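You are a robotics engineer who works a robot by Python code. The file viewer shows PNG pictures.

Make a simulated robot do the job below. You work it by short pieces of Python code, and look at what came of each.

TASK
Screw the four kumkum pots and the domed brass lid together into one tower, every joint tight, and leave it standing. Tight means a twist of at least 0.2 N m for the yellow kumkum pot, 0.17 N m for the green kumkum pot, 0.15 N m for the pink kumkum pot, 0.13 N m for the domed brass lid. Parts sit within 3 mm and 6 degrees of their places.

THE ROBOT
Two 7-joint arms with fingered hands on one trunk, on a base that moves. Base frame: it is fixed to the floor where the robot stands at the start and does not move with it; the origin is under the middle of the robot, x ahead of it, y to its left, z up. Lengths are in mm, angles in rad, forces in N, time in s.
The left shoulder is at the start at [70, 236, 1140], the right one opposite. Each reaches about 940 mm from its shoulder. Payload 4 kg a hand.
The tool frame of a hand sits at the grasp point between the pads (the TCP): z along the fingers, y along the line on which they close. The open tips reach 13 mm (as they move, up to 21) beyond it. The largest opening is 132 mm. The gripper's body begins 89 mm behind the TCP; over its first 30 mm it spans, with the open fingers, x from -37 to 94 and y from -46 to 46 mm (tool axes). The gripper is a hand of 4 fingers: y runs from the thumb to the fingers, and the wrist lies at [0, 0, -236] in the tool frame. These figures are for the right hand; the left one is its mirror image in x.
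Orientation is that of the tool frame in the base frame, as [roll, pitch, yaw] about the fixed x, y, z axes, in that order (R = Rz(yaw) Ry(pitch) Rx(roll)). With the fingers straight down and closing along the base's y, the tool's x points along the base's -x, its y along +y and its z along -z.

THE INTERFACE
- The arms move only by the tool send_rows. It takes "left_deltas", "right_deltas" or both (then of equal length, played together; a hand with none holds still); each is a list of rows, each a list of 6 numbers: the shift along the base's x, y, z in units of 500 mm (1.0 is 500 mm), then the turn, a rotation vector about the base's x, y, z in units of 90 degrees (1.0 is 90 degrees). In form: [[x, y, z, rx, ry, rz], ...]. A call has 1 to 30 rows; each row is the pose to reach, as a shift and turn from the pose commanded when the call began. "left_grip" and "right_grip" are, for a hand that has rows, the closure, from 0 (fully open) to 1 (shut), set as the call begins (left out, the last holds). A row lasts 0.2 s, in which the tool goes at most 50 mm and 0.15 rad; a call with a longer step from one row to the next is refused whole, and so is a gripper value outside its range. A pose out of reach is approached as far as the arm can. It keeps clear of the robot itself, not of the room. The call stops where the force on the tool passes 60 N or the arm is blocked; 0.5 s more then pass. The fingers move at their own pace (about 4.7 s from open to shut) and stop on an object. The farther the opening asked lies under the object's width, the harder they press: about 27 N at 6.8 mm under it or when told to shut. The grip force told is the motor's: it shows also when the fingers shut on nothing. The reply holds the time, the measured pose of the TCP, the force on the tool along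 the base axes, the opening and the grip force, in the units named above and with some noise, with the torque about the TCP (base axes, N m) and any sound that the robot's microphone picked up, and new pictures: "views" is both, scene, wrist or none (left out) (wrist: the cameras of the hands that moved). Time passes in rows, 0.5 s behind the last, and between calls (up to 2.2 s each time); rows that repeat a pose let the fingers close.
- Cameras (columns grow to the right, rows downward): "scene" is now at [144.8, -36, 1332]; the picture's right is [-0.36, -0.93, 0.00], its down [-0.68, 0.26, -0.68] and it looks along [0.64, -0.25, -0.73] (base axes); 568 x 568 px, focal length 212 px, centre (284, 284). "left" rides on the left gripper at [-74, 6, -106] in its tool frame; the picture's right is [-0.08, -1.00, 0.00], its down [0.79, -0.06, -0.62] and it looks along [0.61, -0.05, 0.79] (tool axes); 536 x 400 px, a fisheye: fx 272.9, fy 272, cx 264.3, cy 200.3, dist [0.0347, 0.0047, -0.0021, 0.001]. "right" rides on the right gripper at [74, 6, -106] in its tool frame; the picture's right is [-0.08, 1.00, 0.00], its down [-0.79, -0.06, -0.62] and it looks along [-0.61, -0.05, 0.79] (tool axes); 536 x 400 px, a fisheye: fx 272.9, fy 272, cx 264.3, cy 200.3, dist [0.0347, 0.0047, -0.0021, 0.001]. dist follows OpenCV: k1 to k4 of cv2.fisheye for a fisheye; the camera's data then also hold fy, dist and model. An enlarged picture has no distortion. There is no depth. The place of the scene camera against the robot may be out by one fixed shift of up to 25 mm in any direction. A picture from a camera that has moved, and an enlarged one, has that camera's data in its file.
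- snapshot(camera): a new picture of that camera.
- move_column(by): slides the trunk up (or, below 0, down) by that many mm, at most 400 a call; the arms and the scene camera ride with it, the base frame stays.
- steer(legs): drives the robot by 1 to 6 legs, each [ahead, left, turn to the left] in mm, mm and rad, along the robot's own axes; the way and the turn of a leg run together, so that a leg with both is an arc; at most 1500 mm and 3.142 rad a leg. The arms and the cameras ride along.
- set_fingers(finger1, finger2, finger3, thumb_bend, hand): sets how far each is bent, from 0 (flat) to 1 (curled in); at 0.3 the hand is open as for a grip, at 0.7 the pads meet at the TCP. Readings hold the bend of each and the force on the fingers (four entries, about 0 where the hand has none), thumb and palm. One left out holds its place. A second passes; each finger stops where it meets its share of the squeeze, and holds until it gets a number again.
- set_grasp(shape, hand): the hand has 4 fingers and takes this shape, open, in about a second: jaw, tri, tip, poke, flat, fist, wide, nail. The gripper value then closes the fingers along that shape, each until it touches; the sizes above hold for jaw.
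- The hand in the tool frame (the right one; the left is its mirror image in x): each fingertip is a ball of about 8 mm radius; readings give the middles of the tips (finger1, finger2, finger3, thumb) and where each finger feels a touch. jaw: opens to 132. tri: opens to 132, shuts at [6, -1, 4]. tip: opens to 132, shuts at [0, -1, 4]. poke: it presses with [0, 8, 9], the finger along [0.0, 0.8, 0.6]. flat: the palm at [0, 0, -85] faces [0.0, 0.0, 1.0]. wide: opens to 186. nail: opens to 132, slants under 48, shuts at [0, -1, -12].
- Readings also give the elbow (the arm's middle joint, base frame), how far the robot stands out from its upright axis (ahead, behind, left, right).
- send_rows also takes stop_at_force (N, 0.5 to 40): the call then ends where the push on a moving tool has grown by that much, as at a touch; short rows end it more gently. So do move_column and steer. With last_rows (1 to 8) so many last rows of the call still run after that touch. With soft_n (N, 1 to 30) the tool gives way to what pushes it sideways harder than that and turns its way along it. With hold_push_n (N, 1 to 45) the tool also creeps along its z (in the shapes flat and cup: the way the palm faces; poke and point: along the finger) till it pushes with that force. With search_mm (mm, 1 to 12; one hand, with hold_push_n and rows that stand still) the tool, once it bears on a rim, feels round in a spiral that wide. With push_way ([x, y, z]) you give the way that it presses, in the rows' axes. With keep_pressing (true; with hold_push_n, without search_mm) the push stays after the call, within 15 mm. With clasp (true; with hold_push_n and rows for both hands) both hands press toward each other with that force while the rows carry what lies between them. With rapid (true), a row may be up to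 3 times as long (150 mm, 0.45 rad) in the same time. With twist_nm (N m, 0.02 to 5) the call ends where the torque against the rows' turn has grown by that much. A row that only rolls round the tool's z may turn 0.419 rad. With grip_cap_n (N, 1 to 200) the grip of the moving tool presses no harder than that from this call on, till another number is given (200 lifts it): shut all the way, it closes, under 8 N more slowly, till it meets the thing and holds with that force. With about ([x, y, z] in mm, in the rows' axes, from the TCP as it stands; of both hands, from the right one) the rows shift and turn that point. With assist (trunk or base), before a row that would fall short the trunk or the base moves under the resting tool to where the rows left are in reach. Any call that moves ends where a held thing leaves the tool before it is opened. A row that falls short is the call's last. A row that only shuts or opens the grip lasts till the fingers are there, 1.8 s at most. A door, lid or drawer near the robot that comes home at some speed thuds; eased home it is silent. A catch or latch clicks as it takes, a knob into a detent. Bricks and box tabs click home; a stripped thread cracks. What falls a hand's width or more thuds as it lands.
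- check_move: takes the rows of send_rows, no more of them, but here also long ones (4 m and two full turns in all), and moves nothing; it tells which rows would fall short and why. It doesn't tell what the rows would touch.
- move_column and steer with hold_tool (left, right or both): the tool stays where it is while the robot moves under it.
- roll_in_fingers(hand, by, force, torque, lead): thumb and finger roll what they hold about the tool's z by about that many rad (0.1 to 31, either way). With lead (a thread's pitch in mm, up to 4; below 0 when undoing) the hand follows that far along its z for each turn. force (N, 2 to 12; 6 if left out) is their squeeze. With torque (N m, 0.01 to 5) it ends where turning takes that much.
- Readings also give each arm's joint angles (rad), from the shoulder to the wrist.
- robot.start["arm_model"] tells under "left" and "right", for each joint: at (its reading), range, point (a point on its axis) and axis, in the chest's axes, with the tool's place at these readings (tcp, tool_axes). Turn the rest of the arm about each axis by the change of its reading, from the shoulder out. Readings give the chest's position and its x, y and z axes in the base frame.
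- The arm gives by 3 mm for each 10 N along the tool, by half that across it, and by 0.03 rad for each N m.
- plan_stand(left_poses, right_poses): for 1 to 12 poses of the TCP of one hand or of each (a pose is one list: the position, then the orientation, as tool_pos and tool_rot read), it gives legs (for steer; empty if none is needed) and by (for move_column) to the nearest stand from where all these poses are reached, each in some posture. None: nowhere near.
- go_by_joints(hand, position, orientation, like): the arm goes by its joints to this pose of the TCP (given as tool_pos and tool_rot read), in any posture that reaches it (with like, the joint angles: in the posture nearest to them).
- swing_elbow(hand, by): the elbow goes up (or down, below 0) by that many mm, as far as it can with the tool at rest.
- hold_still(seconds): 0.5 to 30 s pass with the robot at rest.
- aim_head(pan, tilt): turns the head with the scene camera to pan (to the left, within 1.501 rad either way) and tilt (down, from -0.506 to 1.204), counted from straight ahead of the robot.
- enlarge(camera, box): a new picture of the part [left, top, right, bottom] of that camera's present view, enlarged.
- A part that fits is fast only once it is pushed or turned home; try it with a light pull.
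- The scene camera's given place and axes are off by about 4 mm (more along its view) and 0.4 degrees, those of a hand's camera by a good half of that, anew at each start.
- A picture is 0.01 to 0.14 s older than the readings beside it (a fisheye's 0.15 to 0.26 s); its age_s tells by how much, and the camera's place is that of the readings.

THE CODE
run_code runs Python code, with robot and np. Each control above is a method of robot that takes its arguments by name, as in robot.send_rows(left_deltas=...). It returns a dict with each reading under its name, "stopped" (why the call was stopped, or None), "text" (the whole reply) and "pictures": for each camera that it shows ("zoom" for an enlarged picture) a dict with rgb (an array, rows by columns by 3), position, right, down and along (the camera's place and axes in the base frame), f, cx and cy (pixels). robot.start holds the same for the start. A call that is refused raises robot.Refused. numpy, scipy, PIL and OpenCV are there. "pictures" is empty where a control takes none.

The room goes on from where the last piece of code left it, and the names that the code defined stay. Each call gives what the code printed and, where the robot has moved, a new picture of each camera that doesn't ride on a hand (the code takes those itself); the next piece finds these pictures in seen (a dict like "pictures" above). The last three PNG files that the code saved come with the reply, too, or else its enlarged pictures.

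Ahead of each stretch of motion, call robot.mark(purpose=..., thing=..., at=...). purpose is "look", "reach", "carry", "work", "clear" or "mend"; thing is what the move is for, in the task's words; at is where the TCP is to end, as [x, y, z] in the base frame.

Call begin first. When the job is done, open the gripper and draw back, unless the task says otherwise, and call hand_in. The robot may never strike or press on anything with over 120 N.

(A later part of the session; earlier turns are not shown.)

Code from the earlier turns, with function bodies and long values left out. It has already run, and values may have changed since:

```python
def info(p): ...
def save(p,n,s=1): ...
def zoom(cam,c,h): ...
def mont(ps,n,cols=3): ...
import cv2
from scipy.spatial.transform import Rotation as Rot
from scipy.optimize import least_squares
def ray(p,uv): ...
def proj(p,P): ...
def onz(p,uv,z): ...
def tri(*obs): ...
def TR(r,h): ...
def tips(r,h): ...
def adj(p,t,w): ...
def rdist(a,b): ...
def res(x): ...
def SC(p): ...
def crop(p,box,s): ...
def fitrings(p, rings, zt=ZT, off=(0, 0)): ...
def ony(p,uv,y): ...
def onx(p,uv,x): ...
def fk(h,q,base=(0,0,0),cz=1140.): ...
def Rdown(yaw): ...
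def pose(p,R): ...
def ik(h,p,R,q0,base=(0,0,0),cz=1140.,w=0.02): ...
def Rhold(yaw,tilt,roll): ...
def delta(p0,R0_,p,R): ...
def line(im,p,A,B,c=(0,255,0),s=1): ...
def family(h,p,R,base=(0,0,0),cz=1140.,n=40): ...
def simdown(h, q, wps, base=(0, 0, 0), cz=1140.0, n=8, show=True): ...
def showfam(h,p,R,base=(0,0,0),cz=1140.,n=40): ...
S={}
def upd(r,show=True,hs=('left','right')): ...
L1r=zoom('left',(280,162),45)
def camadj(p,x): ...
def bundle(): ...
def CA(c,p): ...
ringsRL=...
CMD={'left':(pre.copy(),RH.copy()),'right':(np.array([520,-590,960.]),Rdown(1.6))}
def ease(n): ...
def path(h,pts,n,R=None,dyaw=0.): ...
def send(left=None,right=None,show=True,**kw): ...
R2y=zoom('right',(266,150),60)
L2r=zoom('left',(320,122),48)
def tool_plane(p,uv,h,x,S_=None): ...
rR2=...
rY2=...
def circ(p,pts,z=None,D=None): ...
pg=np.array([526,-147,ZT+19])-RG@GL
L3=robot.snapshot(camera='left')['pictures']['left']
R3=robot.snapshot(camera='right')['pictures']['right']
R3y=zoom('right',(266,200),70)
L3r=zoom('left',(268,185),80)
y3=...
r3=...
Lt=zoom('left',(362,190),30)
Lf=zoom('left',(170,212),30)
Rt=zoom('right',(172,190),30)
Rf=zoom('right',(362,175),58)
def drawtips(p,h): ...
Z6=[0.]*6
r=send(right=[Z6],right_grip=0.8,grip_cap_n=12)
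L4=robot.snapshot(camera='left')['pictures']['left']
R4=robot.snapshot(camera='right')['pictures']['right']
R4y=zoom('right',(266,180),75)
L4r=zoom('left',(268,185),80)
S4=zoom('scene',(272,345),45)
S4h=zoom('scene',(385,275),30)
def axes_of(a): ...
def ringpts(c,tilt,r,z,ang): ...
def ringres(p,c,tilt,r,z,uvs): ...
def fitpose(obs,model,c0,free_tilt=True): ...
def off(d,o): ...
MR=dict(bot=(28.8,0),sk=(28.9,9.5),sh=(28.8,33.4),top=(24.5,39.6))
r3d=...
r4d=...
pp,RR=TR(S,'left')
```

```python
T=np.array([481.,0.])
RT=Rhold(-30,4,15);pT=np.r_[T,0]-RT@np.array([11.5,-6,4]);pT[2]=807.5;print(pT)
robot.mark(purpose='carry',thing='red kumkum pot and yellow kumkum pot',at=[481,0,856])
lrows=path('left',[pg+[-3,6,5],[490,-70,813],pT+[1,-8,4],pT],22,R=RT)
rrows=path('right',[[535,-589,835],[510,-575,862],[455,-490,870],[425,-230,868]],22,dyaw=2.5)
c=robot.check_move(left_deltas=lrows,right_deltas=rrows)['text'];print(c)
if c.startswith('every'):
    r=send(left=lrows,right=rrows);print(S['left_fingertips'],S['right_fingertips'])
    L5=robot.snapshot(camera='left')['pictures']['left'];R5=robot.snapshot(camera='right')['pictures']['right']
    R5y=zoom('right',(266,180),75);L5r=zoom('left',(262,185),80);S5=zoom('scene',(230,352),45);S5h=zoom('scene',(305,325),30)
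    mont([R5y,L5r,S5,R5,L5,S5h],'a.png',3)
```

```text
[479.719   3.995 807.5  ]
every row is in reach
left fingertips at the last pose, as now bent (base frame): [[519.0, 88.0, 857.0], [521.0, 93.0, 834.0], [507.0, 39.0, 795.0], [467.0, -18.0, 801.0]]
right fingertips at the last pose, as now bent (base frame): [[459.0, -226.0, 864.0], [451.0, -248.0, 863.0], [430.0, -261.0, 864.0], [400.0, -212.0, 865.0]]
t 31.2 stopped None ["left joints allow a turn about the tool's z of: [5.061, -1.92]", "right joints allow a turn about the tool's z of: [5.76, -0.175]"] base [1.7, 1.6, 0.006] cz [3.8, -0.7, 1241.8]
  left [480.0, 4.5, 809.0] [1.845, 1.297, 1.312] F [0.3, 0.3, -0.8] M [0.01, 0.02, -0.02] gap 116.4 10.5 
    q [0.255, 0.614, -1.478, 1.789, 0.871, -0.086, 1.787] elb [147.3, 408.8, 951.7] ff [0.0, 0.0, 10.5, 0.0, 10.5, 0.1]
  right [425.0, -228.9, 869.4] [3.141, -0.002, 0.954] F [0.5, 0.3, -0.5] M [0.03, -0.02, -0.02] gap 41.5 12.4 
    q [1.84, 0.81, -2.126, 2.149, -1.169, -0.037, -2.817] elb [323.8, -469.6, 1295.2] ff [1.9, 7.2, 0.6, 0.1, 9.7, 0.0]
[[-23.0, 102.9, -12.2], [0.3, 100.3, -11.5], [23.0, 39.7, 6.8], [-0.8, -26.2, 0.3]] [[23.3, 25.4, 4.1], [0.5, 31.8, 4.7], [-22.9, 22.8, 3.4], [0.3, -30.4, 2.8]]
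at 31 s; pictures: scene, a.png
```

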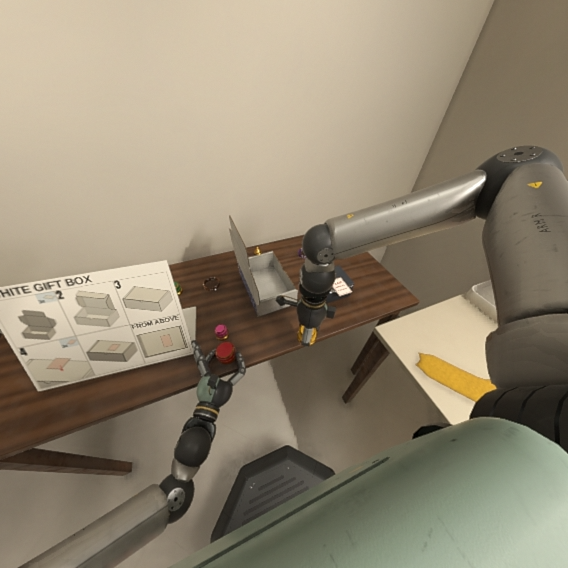

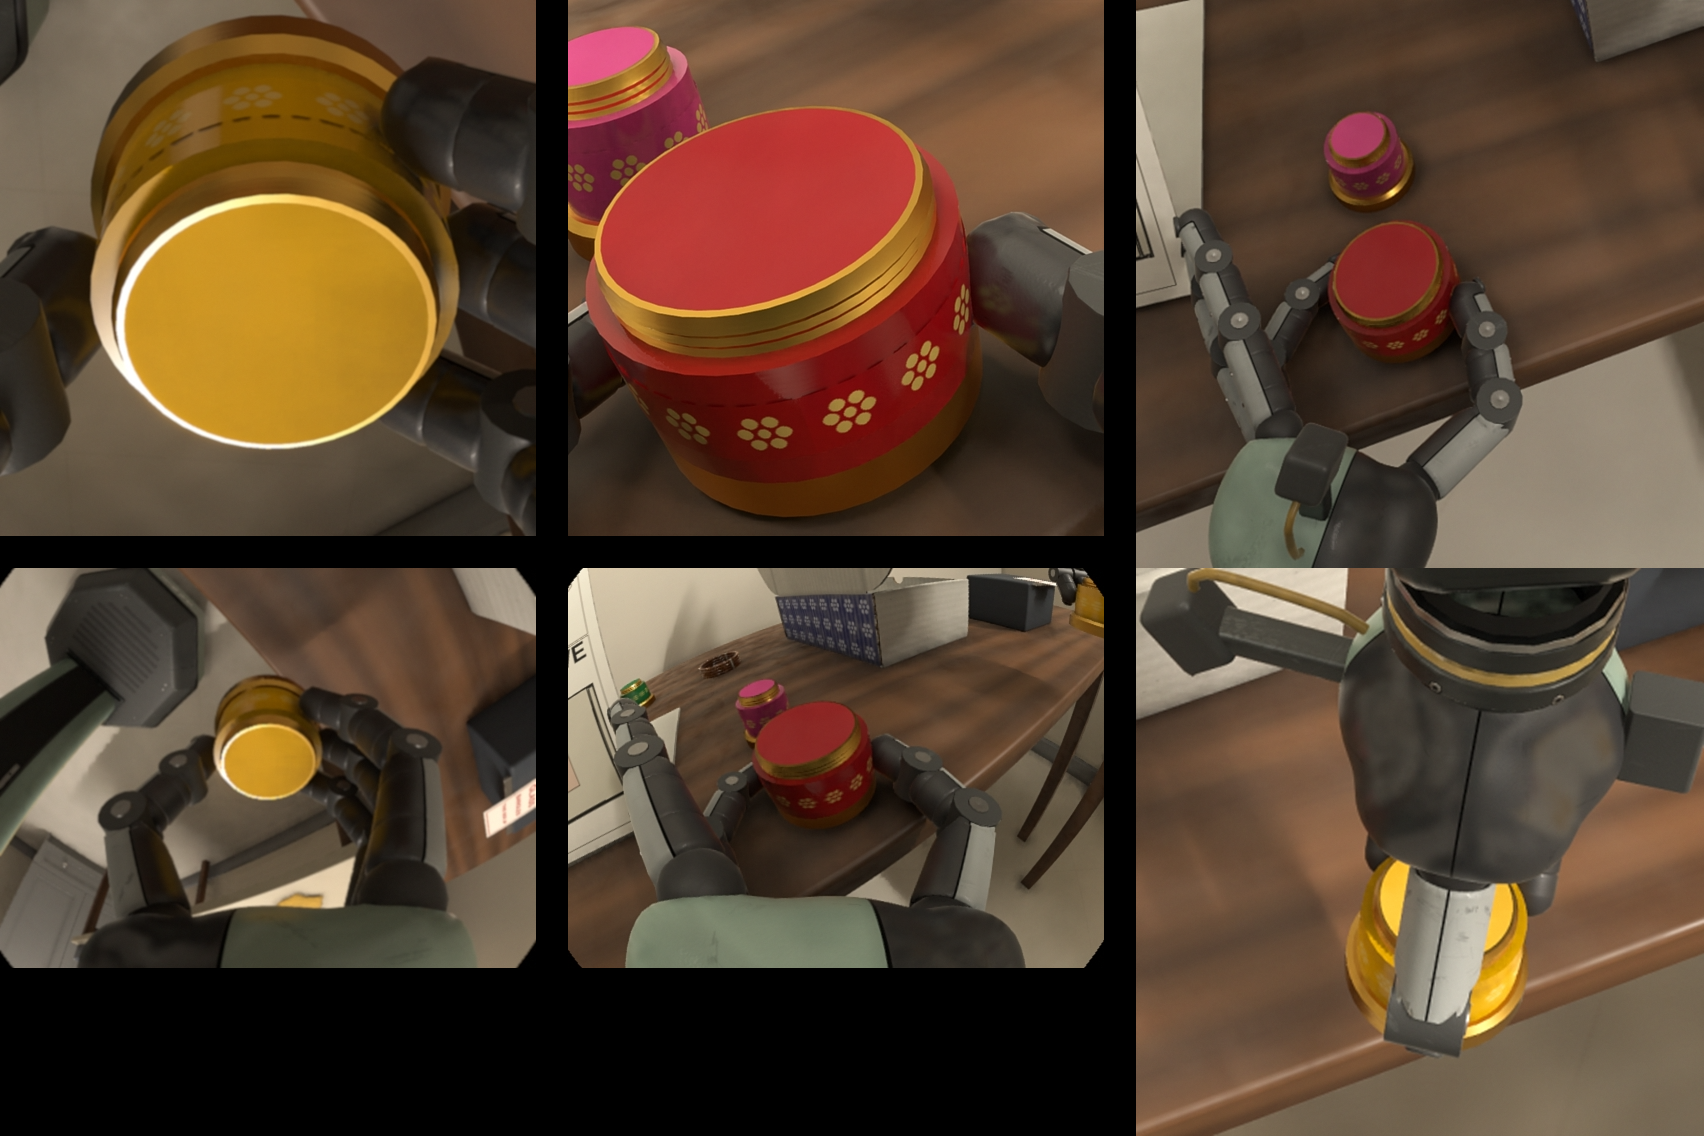

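```python
robot.mark(purpose='carry',thing='red kumkum pot',at=[480,4,808])
r=upd(robot.set_fingers(hand='left',finger3=0.68,thumb_bend=0.495),hs=('left',));print(S['left_bend'],S['left_fingertips'],r.get('left_touch'))
L5=robot.snapshot(camera='left')['pictures']['left'];L5r=zoom('left',(275,185),80);S5=zoom('scene',(230,352),30)
mont([L5r,S5,L5],'a.png',3)
```

```text
t 32.5 stopped None [] base [1.7, 1.6, 0.006] cz [3.6, -0.7, 1241.8]
  left [479.8, 3.8, 807.4] [1.843, 1.296, 1.308] F [0.2, 0.0, -0.2] M [0.01, 0.02, 0.01] gap 133.7 8.2 
    q [0.255, 0.613, -1.478, 1.787, 0.871, -0.086, 1.787] elb [147.3, 408.8, 951.7] ff [0.0, 0.1, 8.1, 0.0, 8.5, 0.1]
[0.0, 0.03, 0.61, 0.44] [[-23.4, 102.9, -12.9], [0.3, 100.3, -11.5], [22.7, 22.3, 4.7], [0.1, -42.9, 2.2]] [None, None, [21.5, 16.7, 3.5], [2.3, -35.6, 1.5]]
at 32 s; pictures: scene, a.png
```

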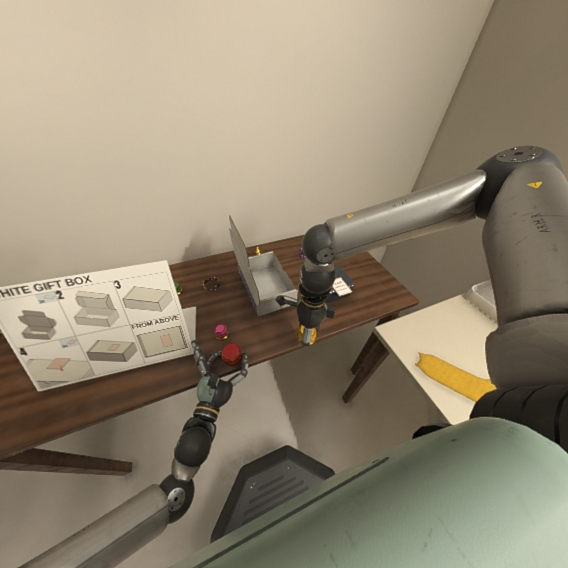

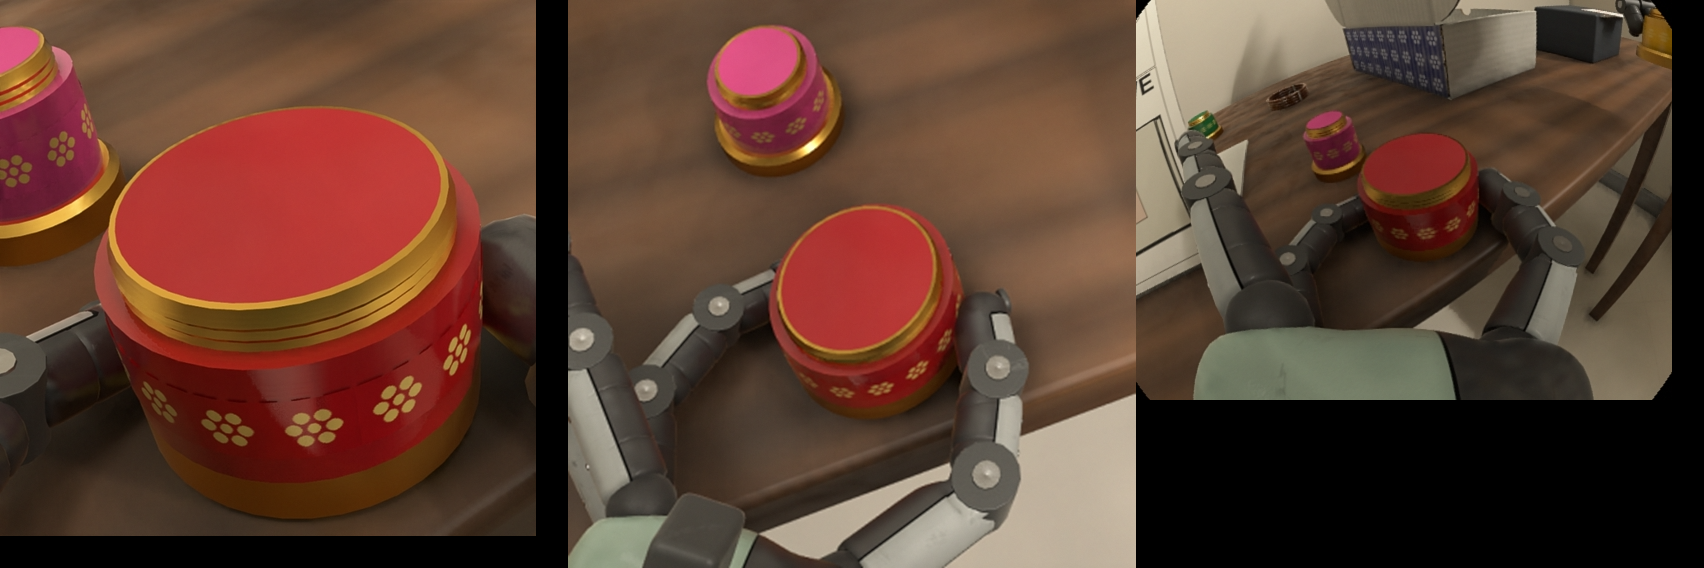

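```python
from scipy.ndimage import map_coordinates,gaussian_filter
def edges(p,c,tilt,model,arcs,w=6,step=4):
    # arcs: name -> list of (a0,a1) in degrees from the direction toward the camera
    im=gaussian_filter(p['rgb'].astype(float),(1,1,0));out={}
    u,v,a=axes_of([tilt[0],tilt[1],1]);d=p['position']-c;a0=np.arctan2(d@v,d@u)
    for k,al in arcs.items():
        ang=a0+np.radians(np.concatenate([np.arange(x,y,step) for x,y in al]))
        A=proj(p,ringpts(c,tilt,*model[k],ang));B=proj(p,ringpts(c,tilt,*model[k],ang+.01))
        t=(B-A)/np.linalg.norm(B-A,axis=1)[:,None];n=np.c_[t[:,1],-t[:,0]];s=np.arange(-w,w+.01,.25);pts=[]
        for a_,n_ in zip(A,n):
            q=a_+s[:,None]*n_
            if q.min()<1 or q[:,0].max()>im.shape[1]-2 or q[:,1].max()>im.shape[0]-2: continue
            val=np.stack([map_coordinates(im[...,ch],[q[:,1]-.5,q[:,0]-.5],order=1) for ch in range(3)],1)
            g=np.linalg.norm(val[4:]-val[:-4],axis=1);g=g*np.exp(-(s[2:-2]/w)**2*.5);i=g.argmax()
            if 0<i<len(g)-1 and g[i]>2.5: pts.append(q[i+2])
        out[k]=np.array(pts)
    return out
def fitpose(obs,model,c0,t0=(0,0),free_tilt=True):
    def f(x):
        r=[]
        for p,rings in obs:
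            for k,uvs in rings.items(): r+=ringres(p,x[:3],x[3:5] if free_tilt else t0,*model[k],uvs)
        return r+list((x[3:5]-t0)*.01)
    s=least_squares(f,np.r_[c0,t0],x_scale=[1,1,1,.01,.01],loss='cauchy',f_scale=.3);return s.x,np.median(np.abs(s.fun)).round(3)
def overlay(p,items,s=1.5,pts=None):
    im=cv2.resize(p['rgb'],None,fx=s,fy=s,interpolation=cv2.INTER_CUBIC)
    for x,model in items:
        for k in model:
            for uv in proj(p,ringpts(x[:3],x[3:5],*model[k],np.linspace(0,6.283,60)))*s:
                if np.abs(uv).max()<5000: cv2.circle(im,tuple(((uv-.5)*16).astype(int)),14,(0,255,255),-1,cv2.LINE_AA,4)
    for d in (pts or []):
        for k in d:
            for uv in d[k]: cv2.circle(im,tuple(((np.array(uv)*s-.5)*16).astype(int)),16,(0,0,255),-1,cv2.LINE_AA,4)
    return im
def fitmodel(obs,model,c0,fix):
    ks=list(model)
    def unp(x): return {k:(x[3+2*i],x[4+2*i]) for i,k in enumerate(ks)}
    def f(x):
        m=unp(x);r=[]
        for p,rings in obs:
            for k,uvs in rings.items(): r+=ringres(p,x[:3],(0,0),*m[k],uvs)
        return r+[10*m['bot'][1],10*(x[2]-fix)]+list(.03*(x[3:]-np.array([model[k] for k in ks]).ravel()))
    s=least_squares(f,np.r_[c0,np.array([model[k] for k in ks]).ravel()],loss='soft_l1',f_scale=.2);return s.x[:3],{k:(round(float(a),2),round(float(b),2)) for k,(a,b) in unp(s.x).items()},np.median(np.abs(s.fun))
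MR=dict(bot=(28.8,0),sk=(28.9,9.5),sh=(28.8,33.4),disc=(23.6,39.6))
AR=dict(bot=[(-65,65)],sk=[(-65,65)],sh=[(-100,100)],disc=[(-130,130)])
c=np.array([527.3,-147,777.5])
for it in range(3):
    e=edges(L3r,c,(0,0),MR,AR,w=5 if it<2 else 3);c,MR,m=fitmodel([(L3r,e)],MR,c,777.5);print(c,MR,m)
o3=overlay(L3r,[(np.r_[c,0,0],MR)],pts=[e])
def track(p,model,arcs,x,ws=(8,5,3),**kw):
    for w in ws:
        e=edges(p,x[:3],x[3:5],model,arcs,w=w);x,m=fitpose([(p,e)],model,x[:3],x[3:5],**kw)
    print(x,m);return x,e
x5,_=fitpose([(L5r,dict(disc=[(115,228),(320,110),(441,178),(235,303)],bot=[(300,519),(200,495),(440,460)],sk=[(300,482)],sh=[(95,265),(481,220),(260,369)]))],MR,[478,-3,778],free_tilt=False)
x5,e=track(L5r,MR,AR,x5)
x4,_=track(L4r,MR,AR,np.array([527.7,-140,779,0,0]))
x1,_=track(L1r,MR,AR,np.array([488,-76,780,0,0]))
mont([o3,overlay(L5r,[(x5,MR)],pts=[e])],'a.png')
```

```text
[ 527.694 -147.128  777.5  ] {'bot': (28.89, 0.0), 'sk': (29.08, 9.28), 'sh': (28.92, 32.93), 'disc': (23.71, 39.6)} 0.027137572577760595
[ 527.654 -147.131  777.5  ] {'bot': (28.86, 0.0), 'sk': (29.04, 9.26), 'sh': (28.91, 32.93), 'disc': (23.72, 39.67)} 0.026394232957201308
[ 527.666 -147.142  777.5  ] {'bot': (28.86, 0.0), 'sk': (28.99, 9.17), 'sh': (28.91, 32.92), 'disc': (23.71, 39.64)} 0.02672382890516506
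[479.81   -5.434 778.137   0.003   0.008] 0.024
[ 528.59  -140.639  778.777   -0.021    0.034] 0.027
[488.745 -76.173 780.411  -0.007   0.   ] 0.034
at 32 s; pictures: a.png
```

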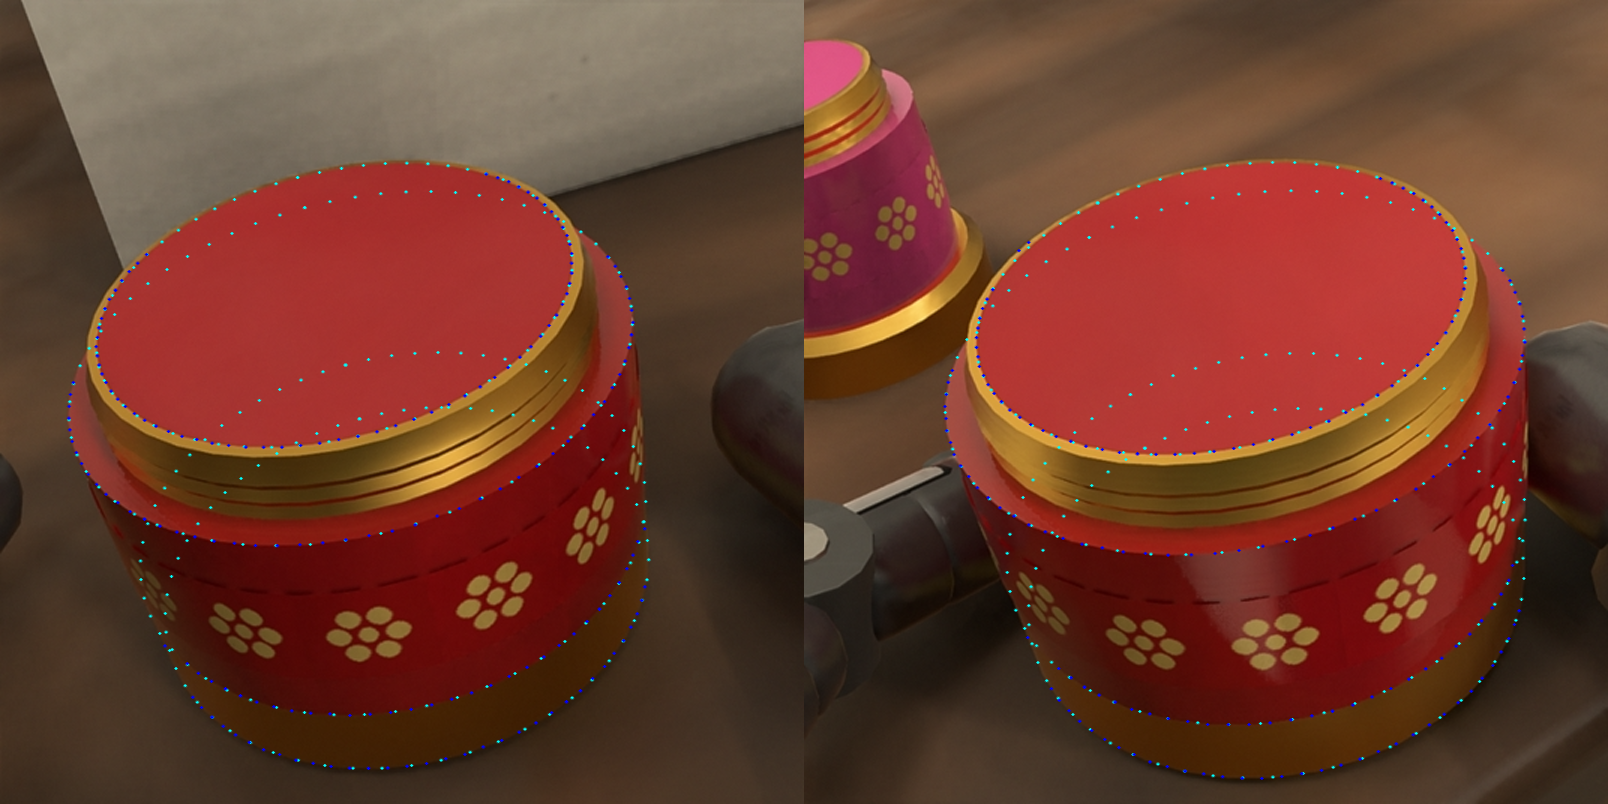

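```python
T=np.array([478.5,-3.5])
robot.mark(purpose='carry',thing='yellow kumkum pot',at=[478,-3,845])
gy=np.array([0.8,1.4,0]);tgt=np.r_[T,858]-Rdown(4.45)@gy
rrows=path('right',[[423,-130,866],[440,-60,864],tgt+[0,0,3],tgt],11,dyaw=0.35)
c=robot.check_move(right_deltas=rrows)['text'];print(c)
if c.startswith('every'):
    r=send(right=rrows);print(S['left_fingertips'],S['right_fingertips'])
    L6=robot.snapshot(camera='left')['pictures']['left'];R6=robot.snapshot(camera='right')['pictures']['right']
    R6y=zoom('right',(266,165),80);L6r=zoom('left',(280,150),115);S6=zoom('scene',(225,345),45);S6h=zoom('scene',(228,348),24)
    mont([R6y,L6r,S6,R6,L6,S6h],'a.png',3);save(L6r,'b.png',2)
```

```text
every row is in reach
right fingertips at the last pose, as now bent (base frame): [[507.0, 12.0, 854.0], [508.0, -12.0, 853.0], [492.0, -32.0, 854.0], [447.0, 4.0, 855.0]]
t 35.7 stopped None ["right joints allow a turn about the tool's z of: [5.934, -0.349]"] base [1.7, 1.6, 0.006] cz [3.0, 0.4, 1239.9]
  left [480.4, 5.6, 807.1] [1.843, 1.298, 1.309] F [0.4, -0.4, 0.5] M [0.03, 0.0, 0.0] gap 126.8 13.3 
    q [0.255, 0.618, -1.478, 1.798, 0.871, -0.091, 1.782] elb [151.2, 407.6, 946.8] ff [0.1, 0.0, 13.1, 0.1, 13.3, 0.0]
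  right [476.3, -3.8, 858.8] [-3.141, 0.0, 1.303] F [0.1, 0.1, 0.1] M [-0.02, 0.0, -0.04] gap 41.5 12.3 
    q [1.738, 0.148, -2.0, 1.709, -1.148, 0.106, -2.897] elb [413.5, -258.8, 1284.7] ff [2.0, 7.2, 0.6, 0.1, 9.8, 0.0]
[[-23.0, 104.9, -12.9], [0.3, 100.3, -11.5], [23.6, 29.4, 6.3], [-0.3, -36.2, 2.9]] [[23.3, 25.4, 4.1], [0.5, 31.8, 4.7], [-22.9, 22.8, 3.4], [0.3, -30.4, 2.8]]
at 36 s; pictures: scene, a.png, b.png
```

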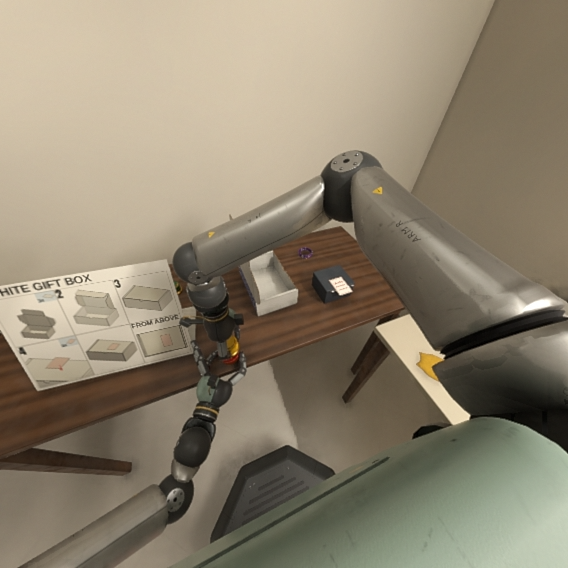

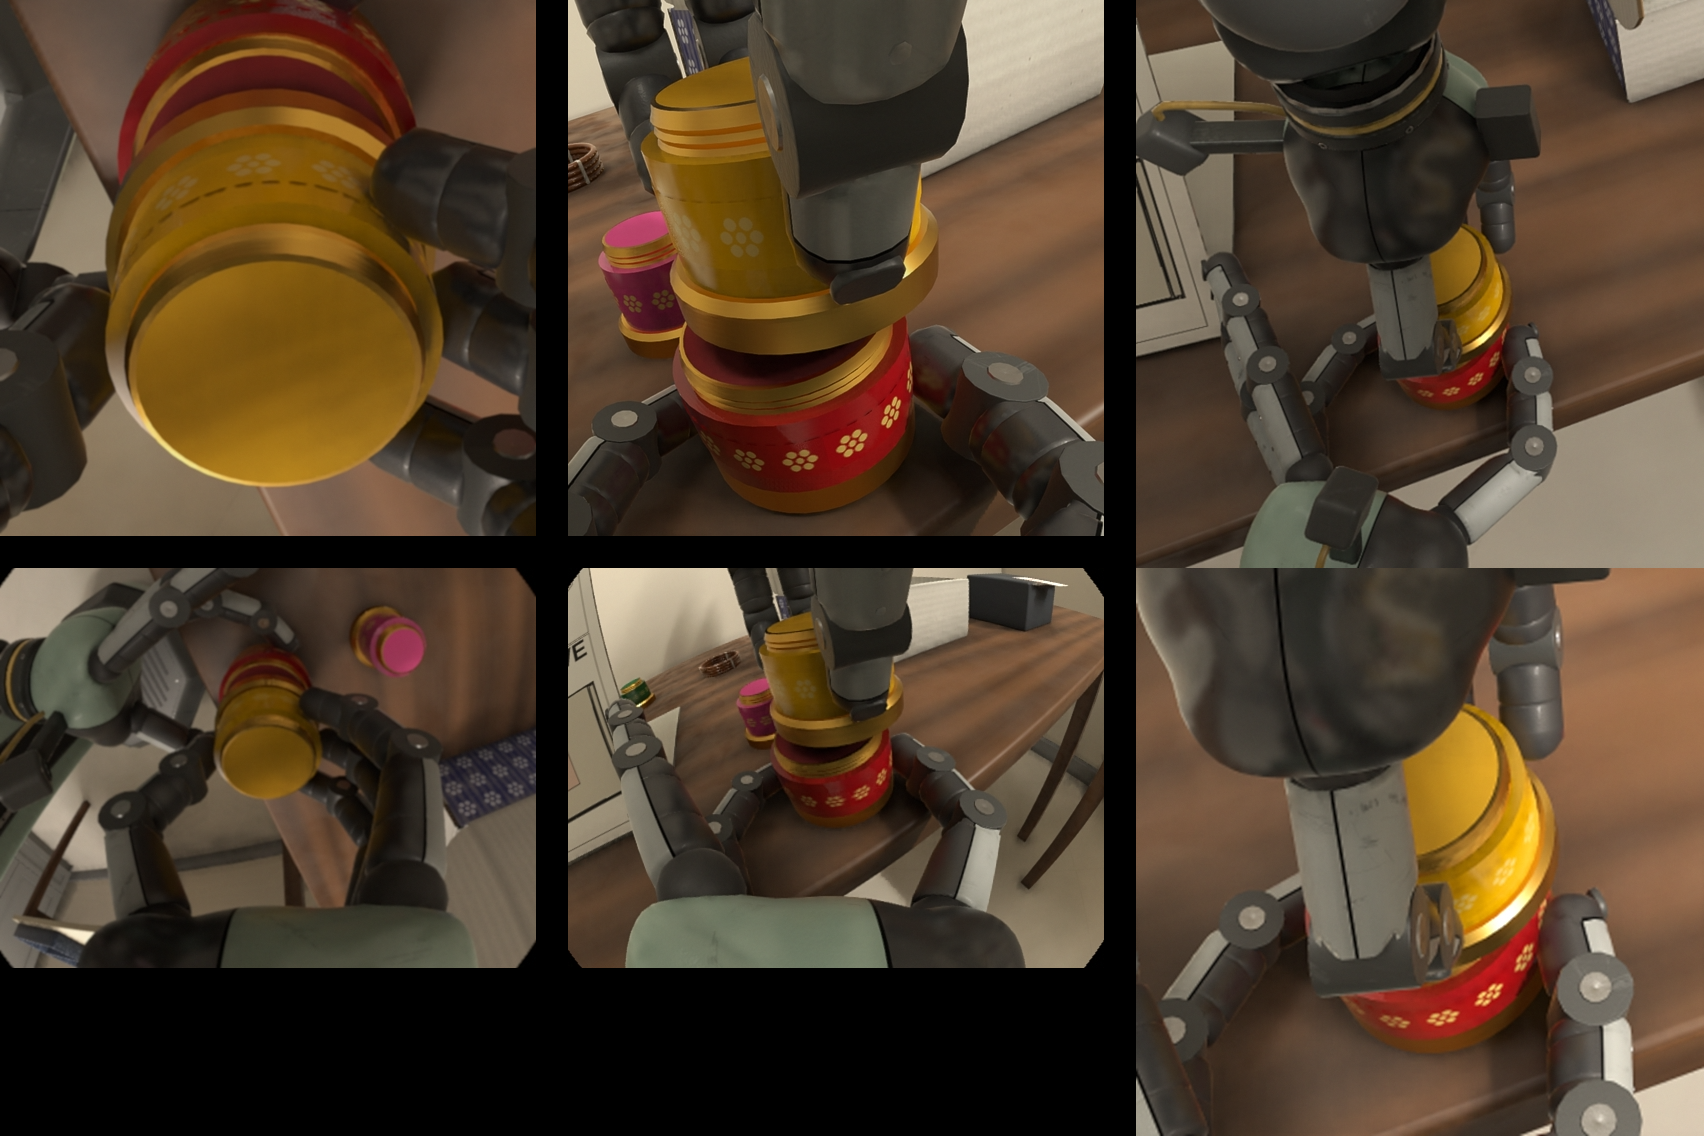

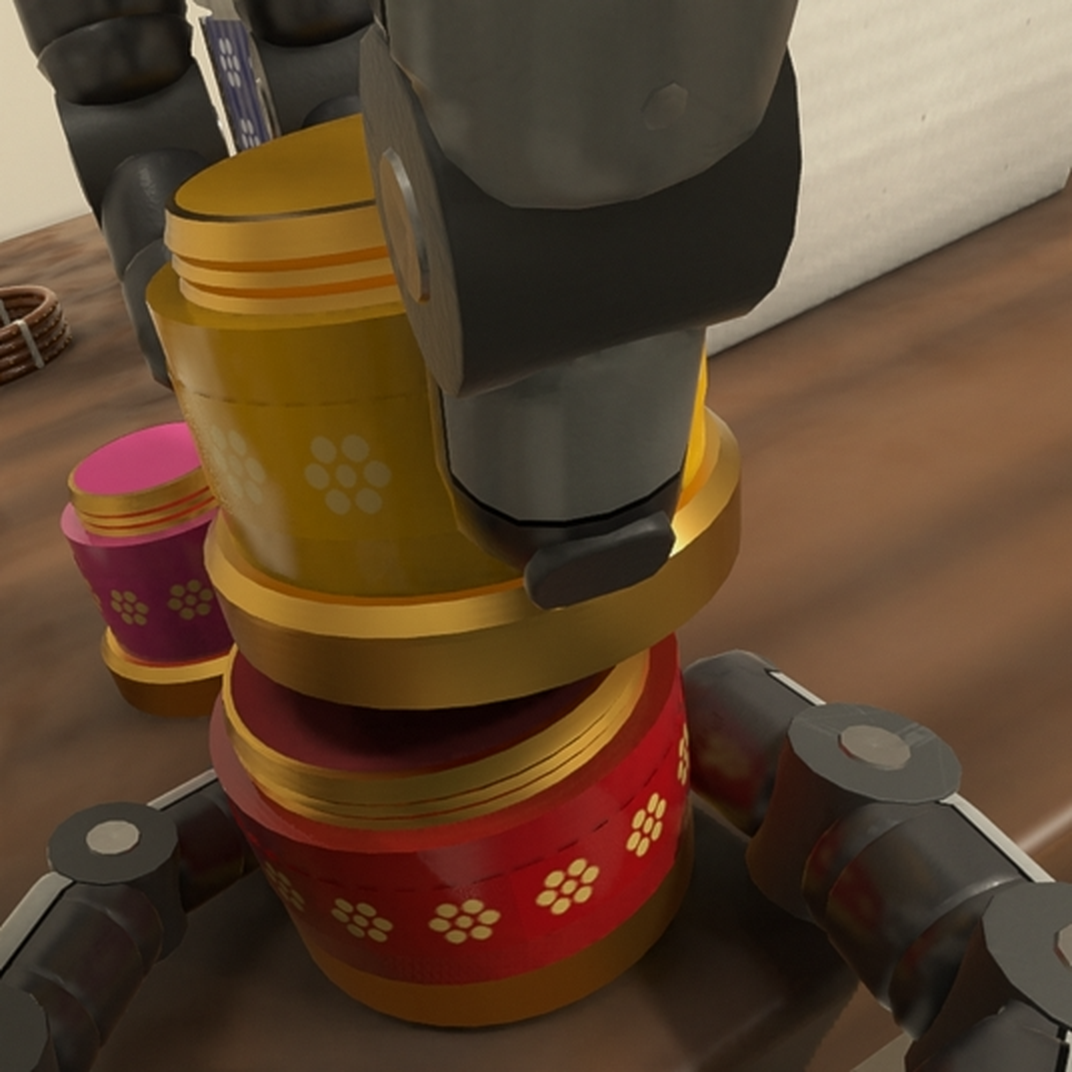

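```python
x6,_=fitpose([(L6r,{k:np.array(v)/2 for k,v in dict(disc=[(232,690),(270,748),(380,772),(500,750),(600,685)],bot=[(480,1027),(350,992),(650,950),(690,880)],sk=[(450,984),(330,950),(640,905)],sh=[(211,735),(400,850),(280,822),(600,778)]).items()})],MR,[481,0,778],free_tilt=False)
AR2=dict(bot=[(-65,65)],sk=[(-65,65)],sh=[(-85,70)],disc=[(-70,55)])
x6,e6=track(L6r,MR,AR2,x6,ws=(5,3,3))
MY=dict(bot=(28.9,0),sk=(28.9,7.8),bb=(26.0,10.2),sh=(25.4,34.2),disc=(20.1,41.0),top=(21.0,41.0))
yL={k:np.array(v)/2 for k,v in dict(bot=[(240,650),(290,690),(350,705),(420,709),(520,700),(620,665),(700,610),(735,560)],sk=[(208,575),(250,615),(320,633),(400,637),(500,624),(700,535),(735,490),(738,450)],sh=[(147,300),(180,323),(250,331),(330,327),(400,313)],top=[(167,205),(200,219),(270,221),(360,207),(200,171),(280,136),(355,114)]).items()}
yR=dict(top=[(129,362),(150,307),(205,264),(275,251),(345,263),(400,303),(424,362),(402,427),(345,473),(277,487),(205,473),(150,428)],sh=[(106,350),(135,285),(200,238),(275,223),(350,238),(410,280),(443,345)],bot=[(200,104),(275,89),(340,100)],sk=[(106,250),(135,180),(200,124),(275,107),(345,121)])
pr6,Rr6=TR(S,'right')
y0=pr6+Rr6@[.8,1.4,30.6];print('kin',y0)
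print('L',fitpose([(L6r,yL)],MY,y0),fitpose([(L6r,yL)],MY,y0,free_tilt=False))
print('R',fitpose([(R6y,yR)],MY,y0),fitpose([(R6y,yR)],MY,y0,free_tilt=False))
yl,_=fitpose([(L6r,yL)],MY,y0);yr,_=fitpose([(R6y,yR)],MY,y0)
rR=dict(disc=[(145,150),(165,105),(210,68),(268,55),(325,66),(365,95)],sh=[(119,155),(130,108),(405,105)])
xr,_=fitpose([(R6y,rR)],MR,[481,0,778],free_tilt=False);print('red in R',xr)
pl6,Rl6=TR(S,'left');print('touch',pl6+Rl6@np.mean([t for t in S['left_touch'] if t],0))
mont([overlay(L6r,[(x6,MR),(yl,MY)],pts=[e6]),overlay(R6y,[(xr,MR),(yr,MY)])],'a.png')
```

```text
[486.515   2.761 779.812  -0.015   0.047] 0.031
kin [477.844  -3.394 828.199]
L (array([484.135,  -3.271, 826.871,   0.014,  -0.008]), np.float64(0.077)) (array([484.291,  -3.446, 827.131,   0.   ,   0.   ]), np.float64(0.119))
R (array([478.363,  -5.164, 828.292,   0.014,   0.02 ]), np.float64(0.175)) (array([478.641,  -4.904, 828.051,   0.   ,   0.   ]), np.float64(0.284))
red in R [480.164   1.707 775.396   0.      0.   ]
touch [483.077   4.844 794.525]
at 36 s; pictures: a.png
```

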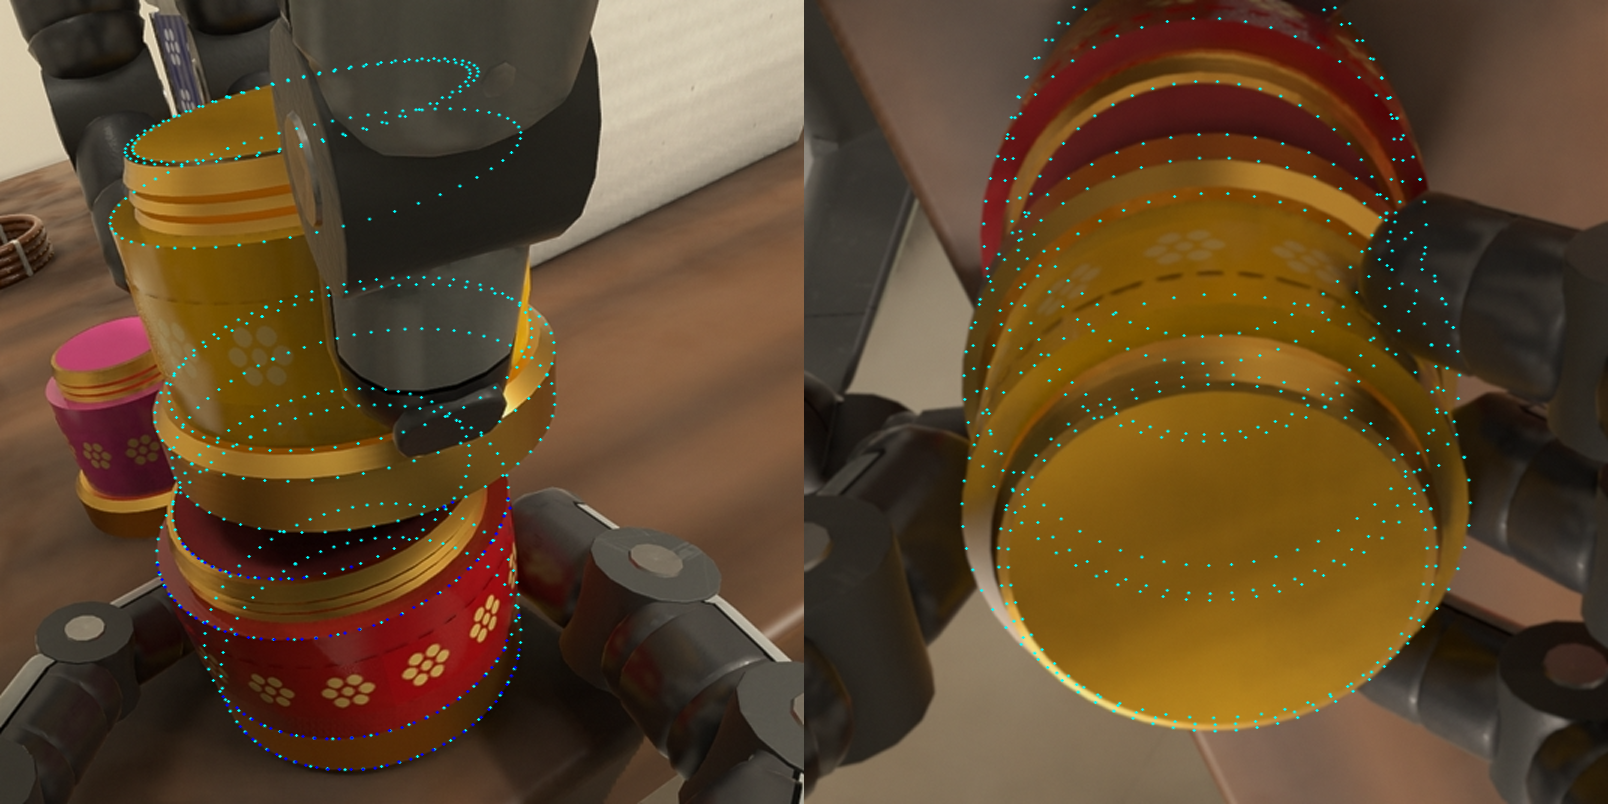

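```python
Rk=zoom('right',(190,45),45)
for a,b,c_ in [((169,608-568),(1267-1136,364),(639-568,748-568))]:
    t,e=tri((R6,a),(CA('s',S6),b));print(t,e,np.hypot(t[0]-480.5,t[1]-1))
    t,e=tri((R6,a),(CA('l',L6),c_));print(t,e,np.hypot(t[0]-480.5,t[1]-1))
    t,e=tri((R6,a),(L6,c_));print(t,e,np.hypot(t[0]-480.5,t[1]-1))
for z in (850,858,866): t=onz(R6,(169,40),z);print(t,np.hypot(t[0]-480.5,t[1]-1))
im=overlay(R6,[(np.array([480.5,1,0,0,0]),dict(a=(58,858),b=(58,838),c=(68,858)))],s=2.2)
mont([im],'a.png')
```

```text
[465.   74.5 858.2] [2.8, 2.8] 75.11657606680433
[464.9  72.5 856.8] [0.7, 0.7] 73.18203331419537
[465.6  71.2 857.5] [0.7, 0.7] 71.76384883769822
[462.861  72.21  850.   ] 73.36214282026666
[465.551  71.774 858.   ] 72.335624912586
[468.241  71.338 866.   ] 71.398423026391
at 36 s; pictures: a.png
```

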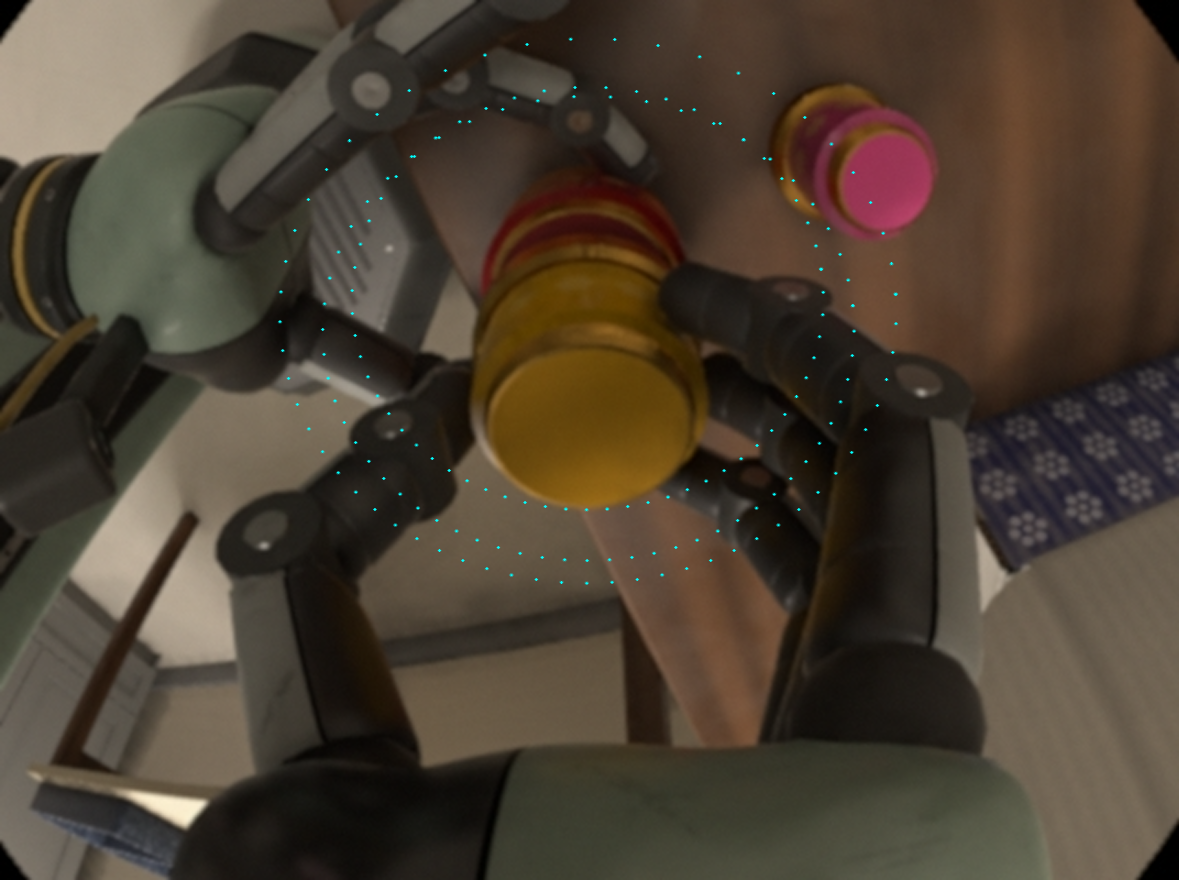

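```python
robot.mark(purpose='carry',thing='yellow kumkum pot',at=[479,2,845])
dR=Rot.from_rotvec([0.045,0.015,0]).as_matrix();piv=np.array([474.4,32.3,778.3])
pL=piv+dR@(CMD['left'][0]-piv)+[0,0,-0.4]
r=send(left=path('left',[pL],3,R=dR@CMD['left'][1]),right=path('right',[CMD['right'][0]+[2.4,5.6,-5]],3))
print(S['left_fingertips'])
R7y=zoom('right',(266,165),80);L7r=zoom('left',(280,160),105)
x7,e7=track(L7r,MR,AR2,np.array([486.5,2.8,778.3,0,0]),ws=(14,8,5,3))
AY=dict(bot=[(-70,70)],sk=[(-80,80)],sh=[(-85,-10)],top=[(-170,-20)])
y7,ey=track(L7r,MY,AY,yl+[2.4,5.6,-5,0,0],ws=(10,6,4,3))
mont([overlay(L7r,[(x7,MR),(y7,MY)],pts=[e7,ey]),overlay(R7y,[])],'a.png')
```

```text
t 37.4 stopped None ["left joints allow a turn about the tool's z of: [4.887, -1.92]", "right joints allow a turn about the tool's z of: [5.934, -0.349]"] base [1.7, 1.6, 0.006] cz [3.0, 0.3, 1239.9]
  left [481.3, 2.6, 806.9] [1.918, 1.258, 1.383] F [-0.5, -0.2, 0.1] M [-0.03, 0.0, 0.02] gap 127.1 12.9 
    q [0.26, 0.618, -1.48, 1.819, 0.859, -0.138, 1.738] elb [152.6, 410.6, 947.5] ff [0.0, 0.0, 13.1, 0.0, 13.4, 0.1]
  right [479.5, 2.3, 854.1] [-3.141, 0.0, 1.303] F [0.3, -0.2, 0.2] M [-0.01, -0.02, 0.0] gap 40.8 12.2 
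    q [1.728, 0.131, -2.005, 1.684, -1.143, 0.106, -2.904] elb [417.2, -252.3, 1281.6] ff [1.7, 7.6, 0.9, 0.0, 10.3, 0.1]
[[-23.0, 104.9, -12.9], [0.3, 100.3, -11.5], [23.6, 29.4, 6.3], [-0.3, -36.2, 2.9]]
[487.621  -1.336 770.373   0.128   0.03 ] 0.111
[489.668   2.988 819.764  -0.012  -0.07 ] 0.132
at 37 s; pictures: scene, a.png
```

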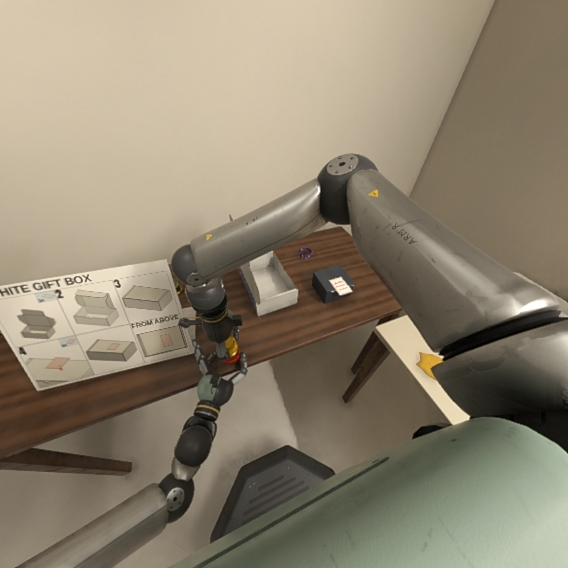

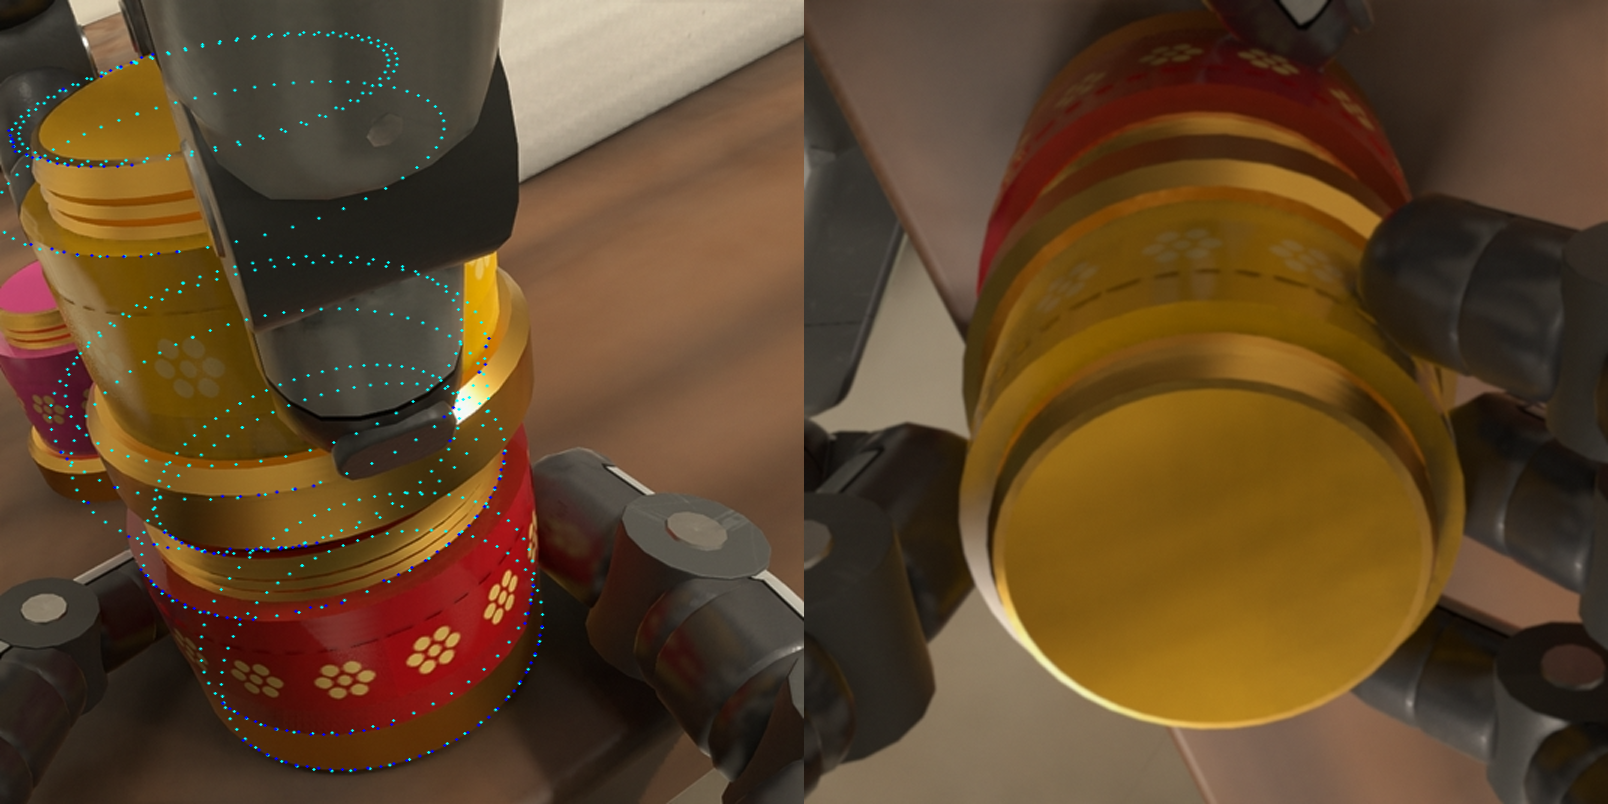

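```python
def sc(d,s=1.5,o=(0,0)): return {k:(np.array(v,float)-o)/s for k,v in d.items()}
x7,m=fitpose([(L7r,sc(dict(bot=[(240,735),(340,771),(450,745),(520,680)],sk=[(222,700),(330,734),(440,700),(520,630)],sh=[(127,525),(150,575),(280,618),(400,592),(490,520)])))],MR,[486,2,778]);print(x7,m)
AR3=dict(bot=[(-65,65)],sk=[(-65,65)],sh=[(-80,60)])
x7,e7=track(L7r,MR,AR3,x7,ws=(4,3))
y7,m=fitpose([(L7r,sc(dict(bot=[(125,495),(180,540),(260,552),(380,532),(470,485),(528,410)],sk=[(88,420),(130,475),(230,497),(320,486),(480,400),(528,335)],sh=[(20,215),(55,247),(120,256),(200,250)],top=[(33,145),(60,163),(100,166),(180,156),(70,92),(150,57)])))],MY,[486,2,822]);print(y7,m)
y7,ey=track(L7r,MY,AY,y7,ws=(4,3))
yR7=sc(dict(top=[(993,545),(1030,455),(1110,397),(1212,378),(1320,399),(1400,458),(1435,545),(1400,645),(1315,710),(1215,729),(1110,708),(1028,643)],sh=[(959,510),(1000,410),(1100,325),(1210,301),(1320,324),(1463,510)],bot=[(1100,158),(1213,133),(1320,155)],sk=[(965,360),(1100,186),(1213,160),(1320,184)]),o=(804,0))
yr7,m=fitpose([(R7y,yR7)],MY,[480,1,823]);print(yr7,m)
xr7,m=fitpose([(R7y,sc(dict(sh=[(978,270),(1010,185),(1100,107),(1200,84),(1300,106),(1390,180)],bot=[(1100,40),(1180,13)],sk=[(1010,150),(1100,52),(1180,26)]),o=(804,0)))],MR,[480,1,778],free_tilt=False);print(xr7,m)
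mont([overlay(L7r,[(x7,MR),(y7,MY)],pts=[e7,ey]),overlay(R7y,[(yr7,MY),(xr7,MR)])],'a.png')
```

```text
[485.871   0.017 776.858   0.025   0.019] 0.12
[485.405   0.594 777.687   0.002   0.003] 0.035
[485.578  -1.378 820.909   0.007   0.001] 0.157
[485.639  -1.538 820.899   0.013   0.007] 0.06
[479.827  -1.151 821.155   0.004   0.012] 0.191
[479.269   0.842 775.899   0.      0.   ] 0.044
at 37 s; pictures: a.png
```

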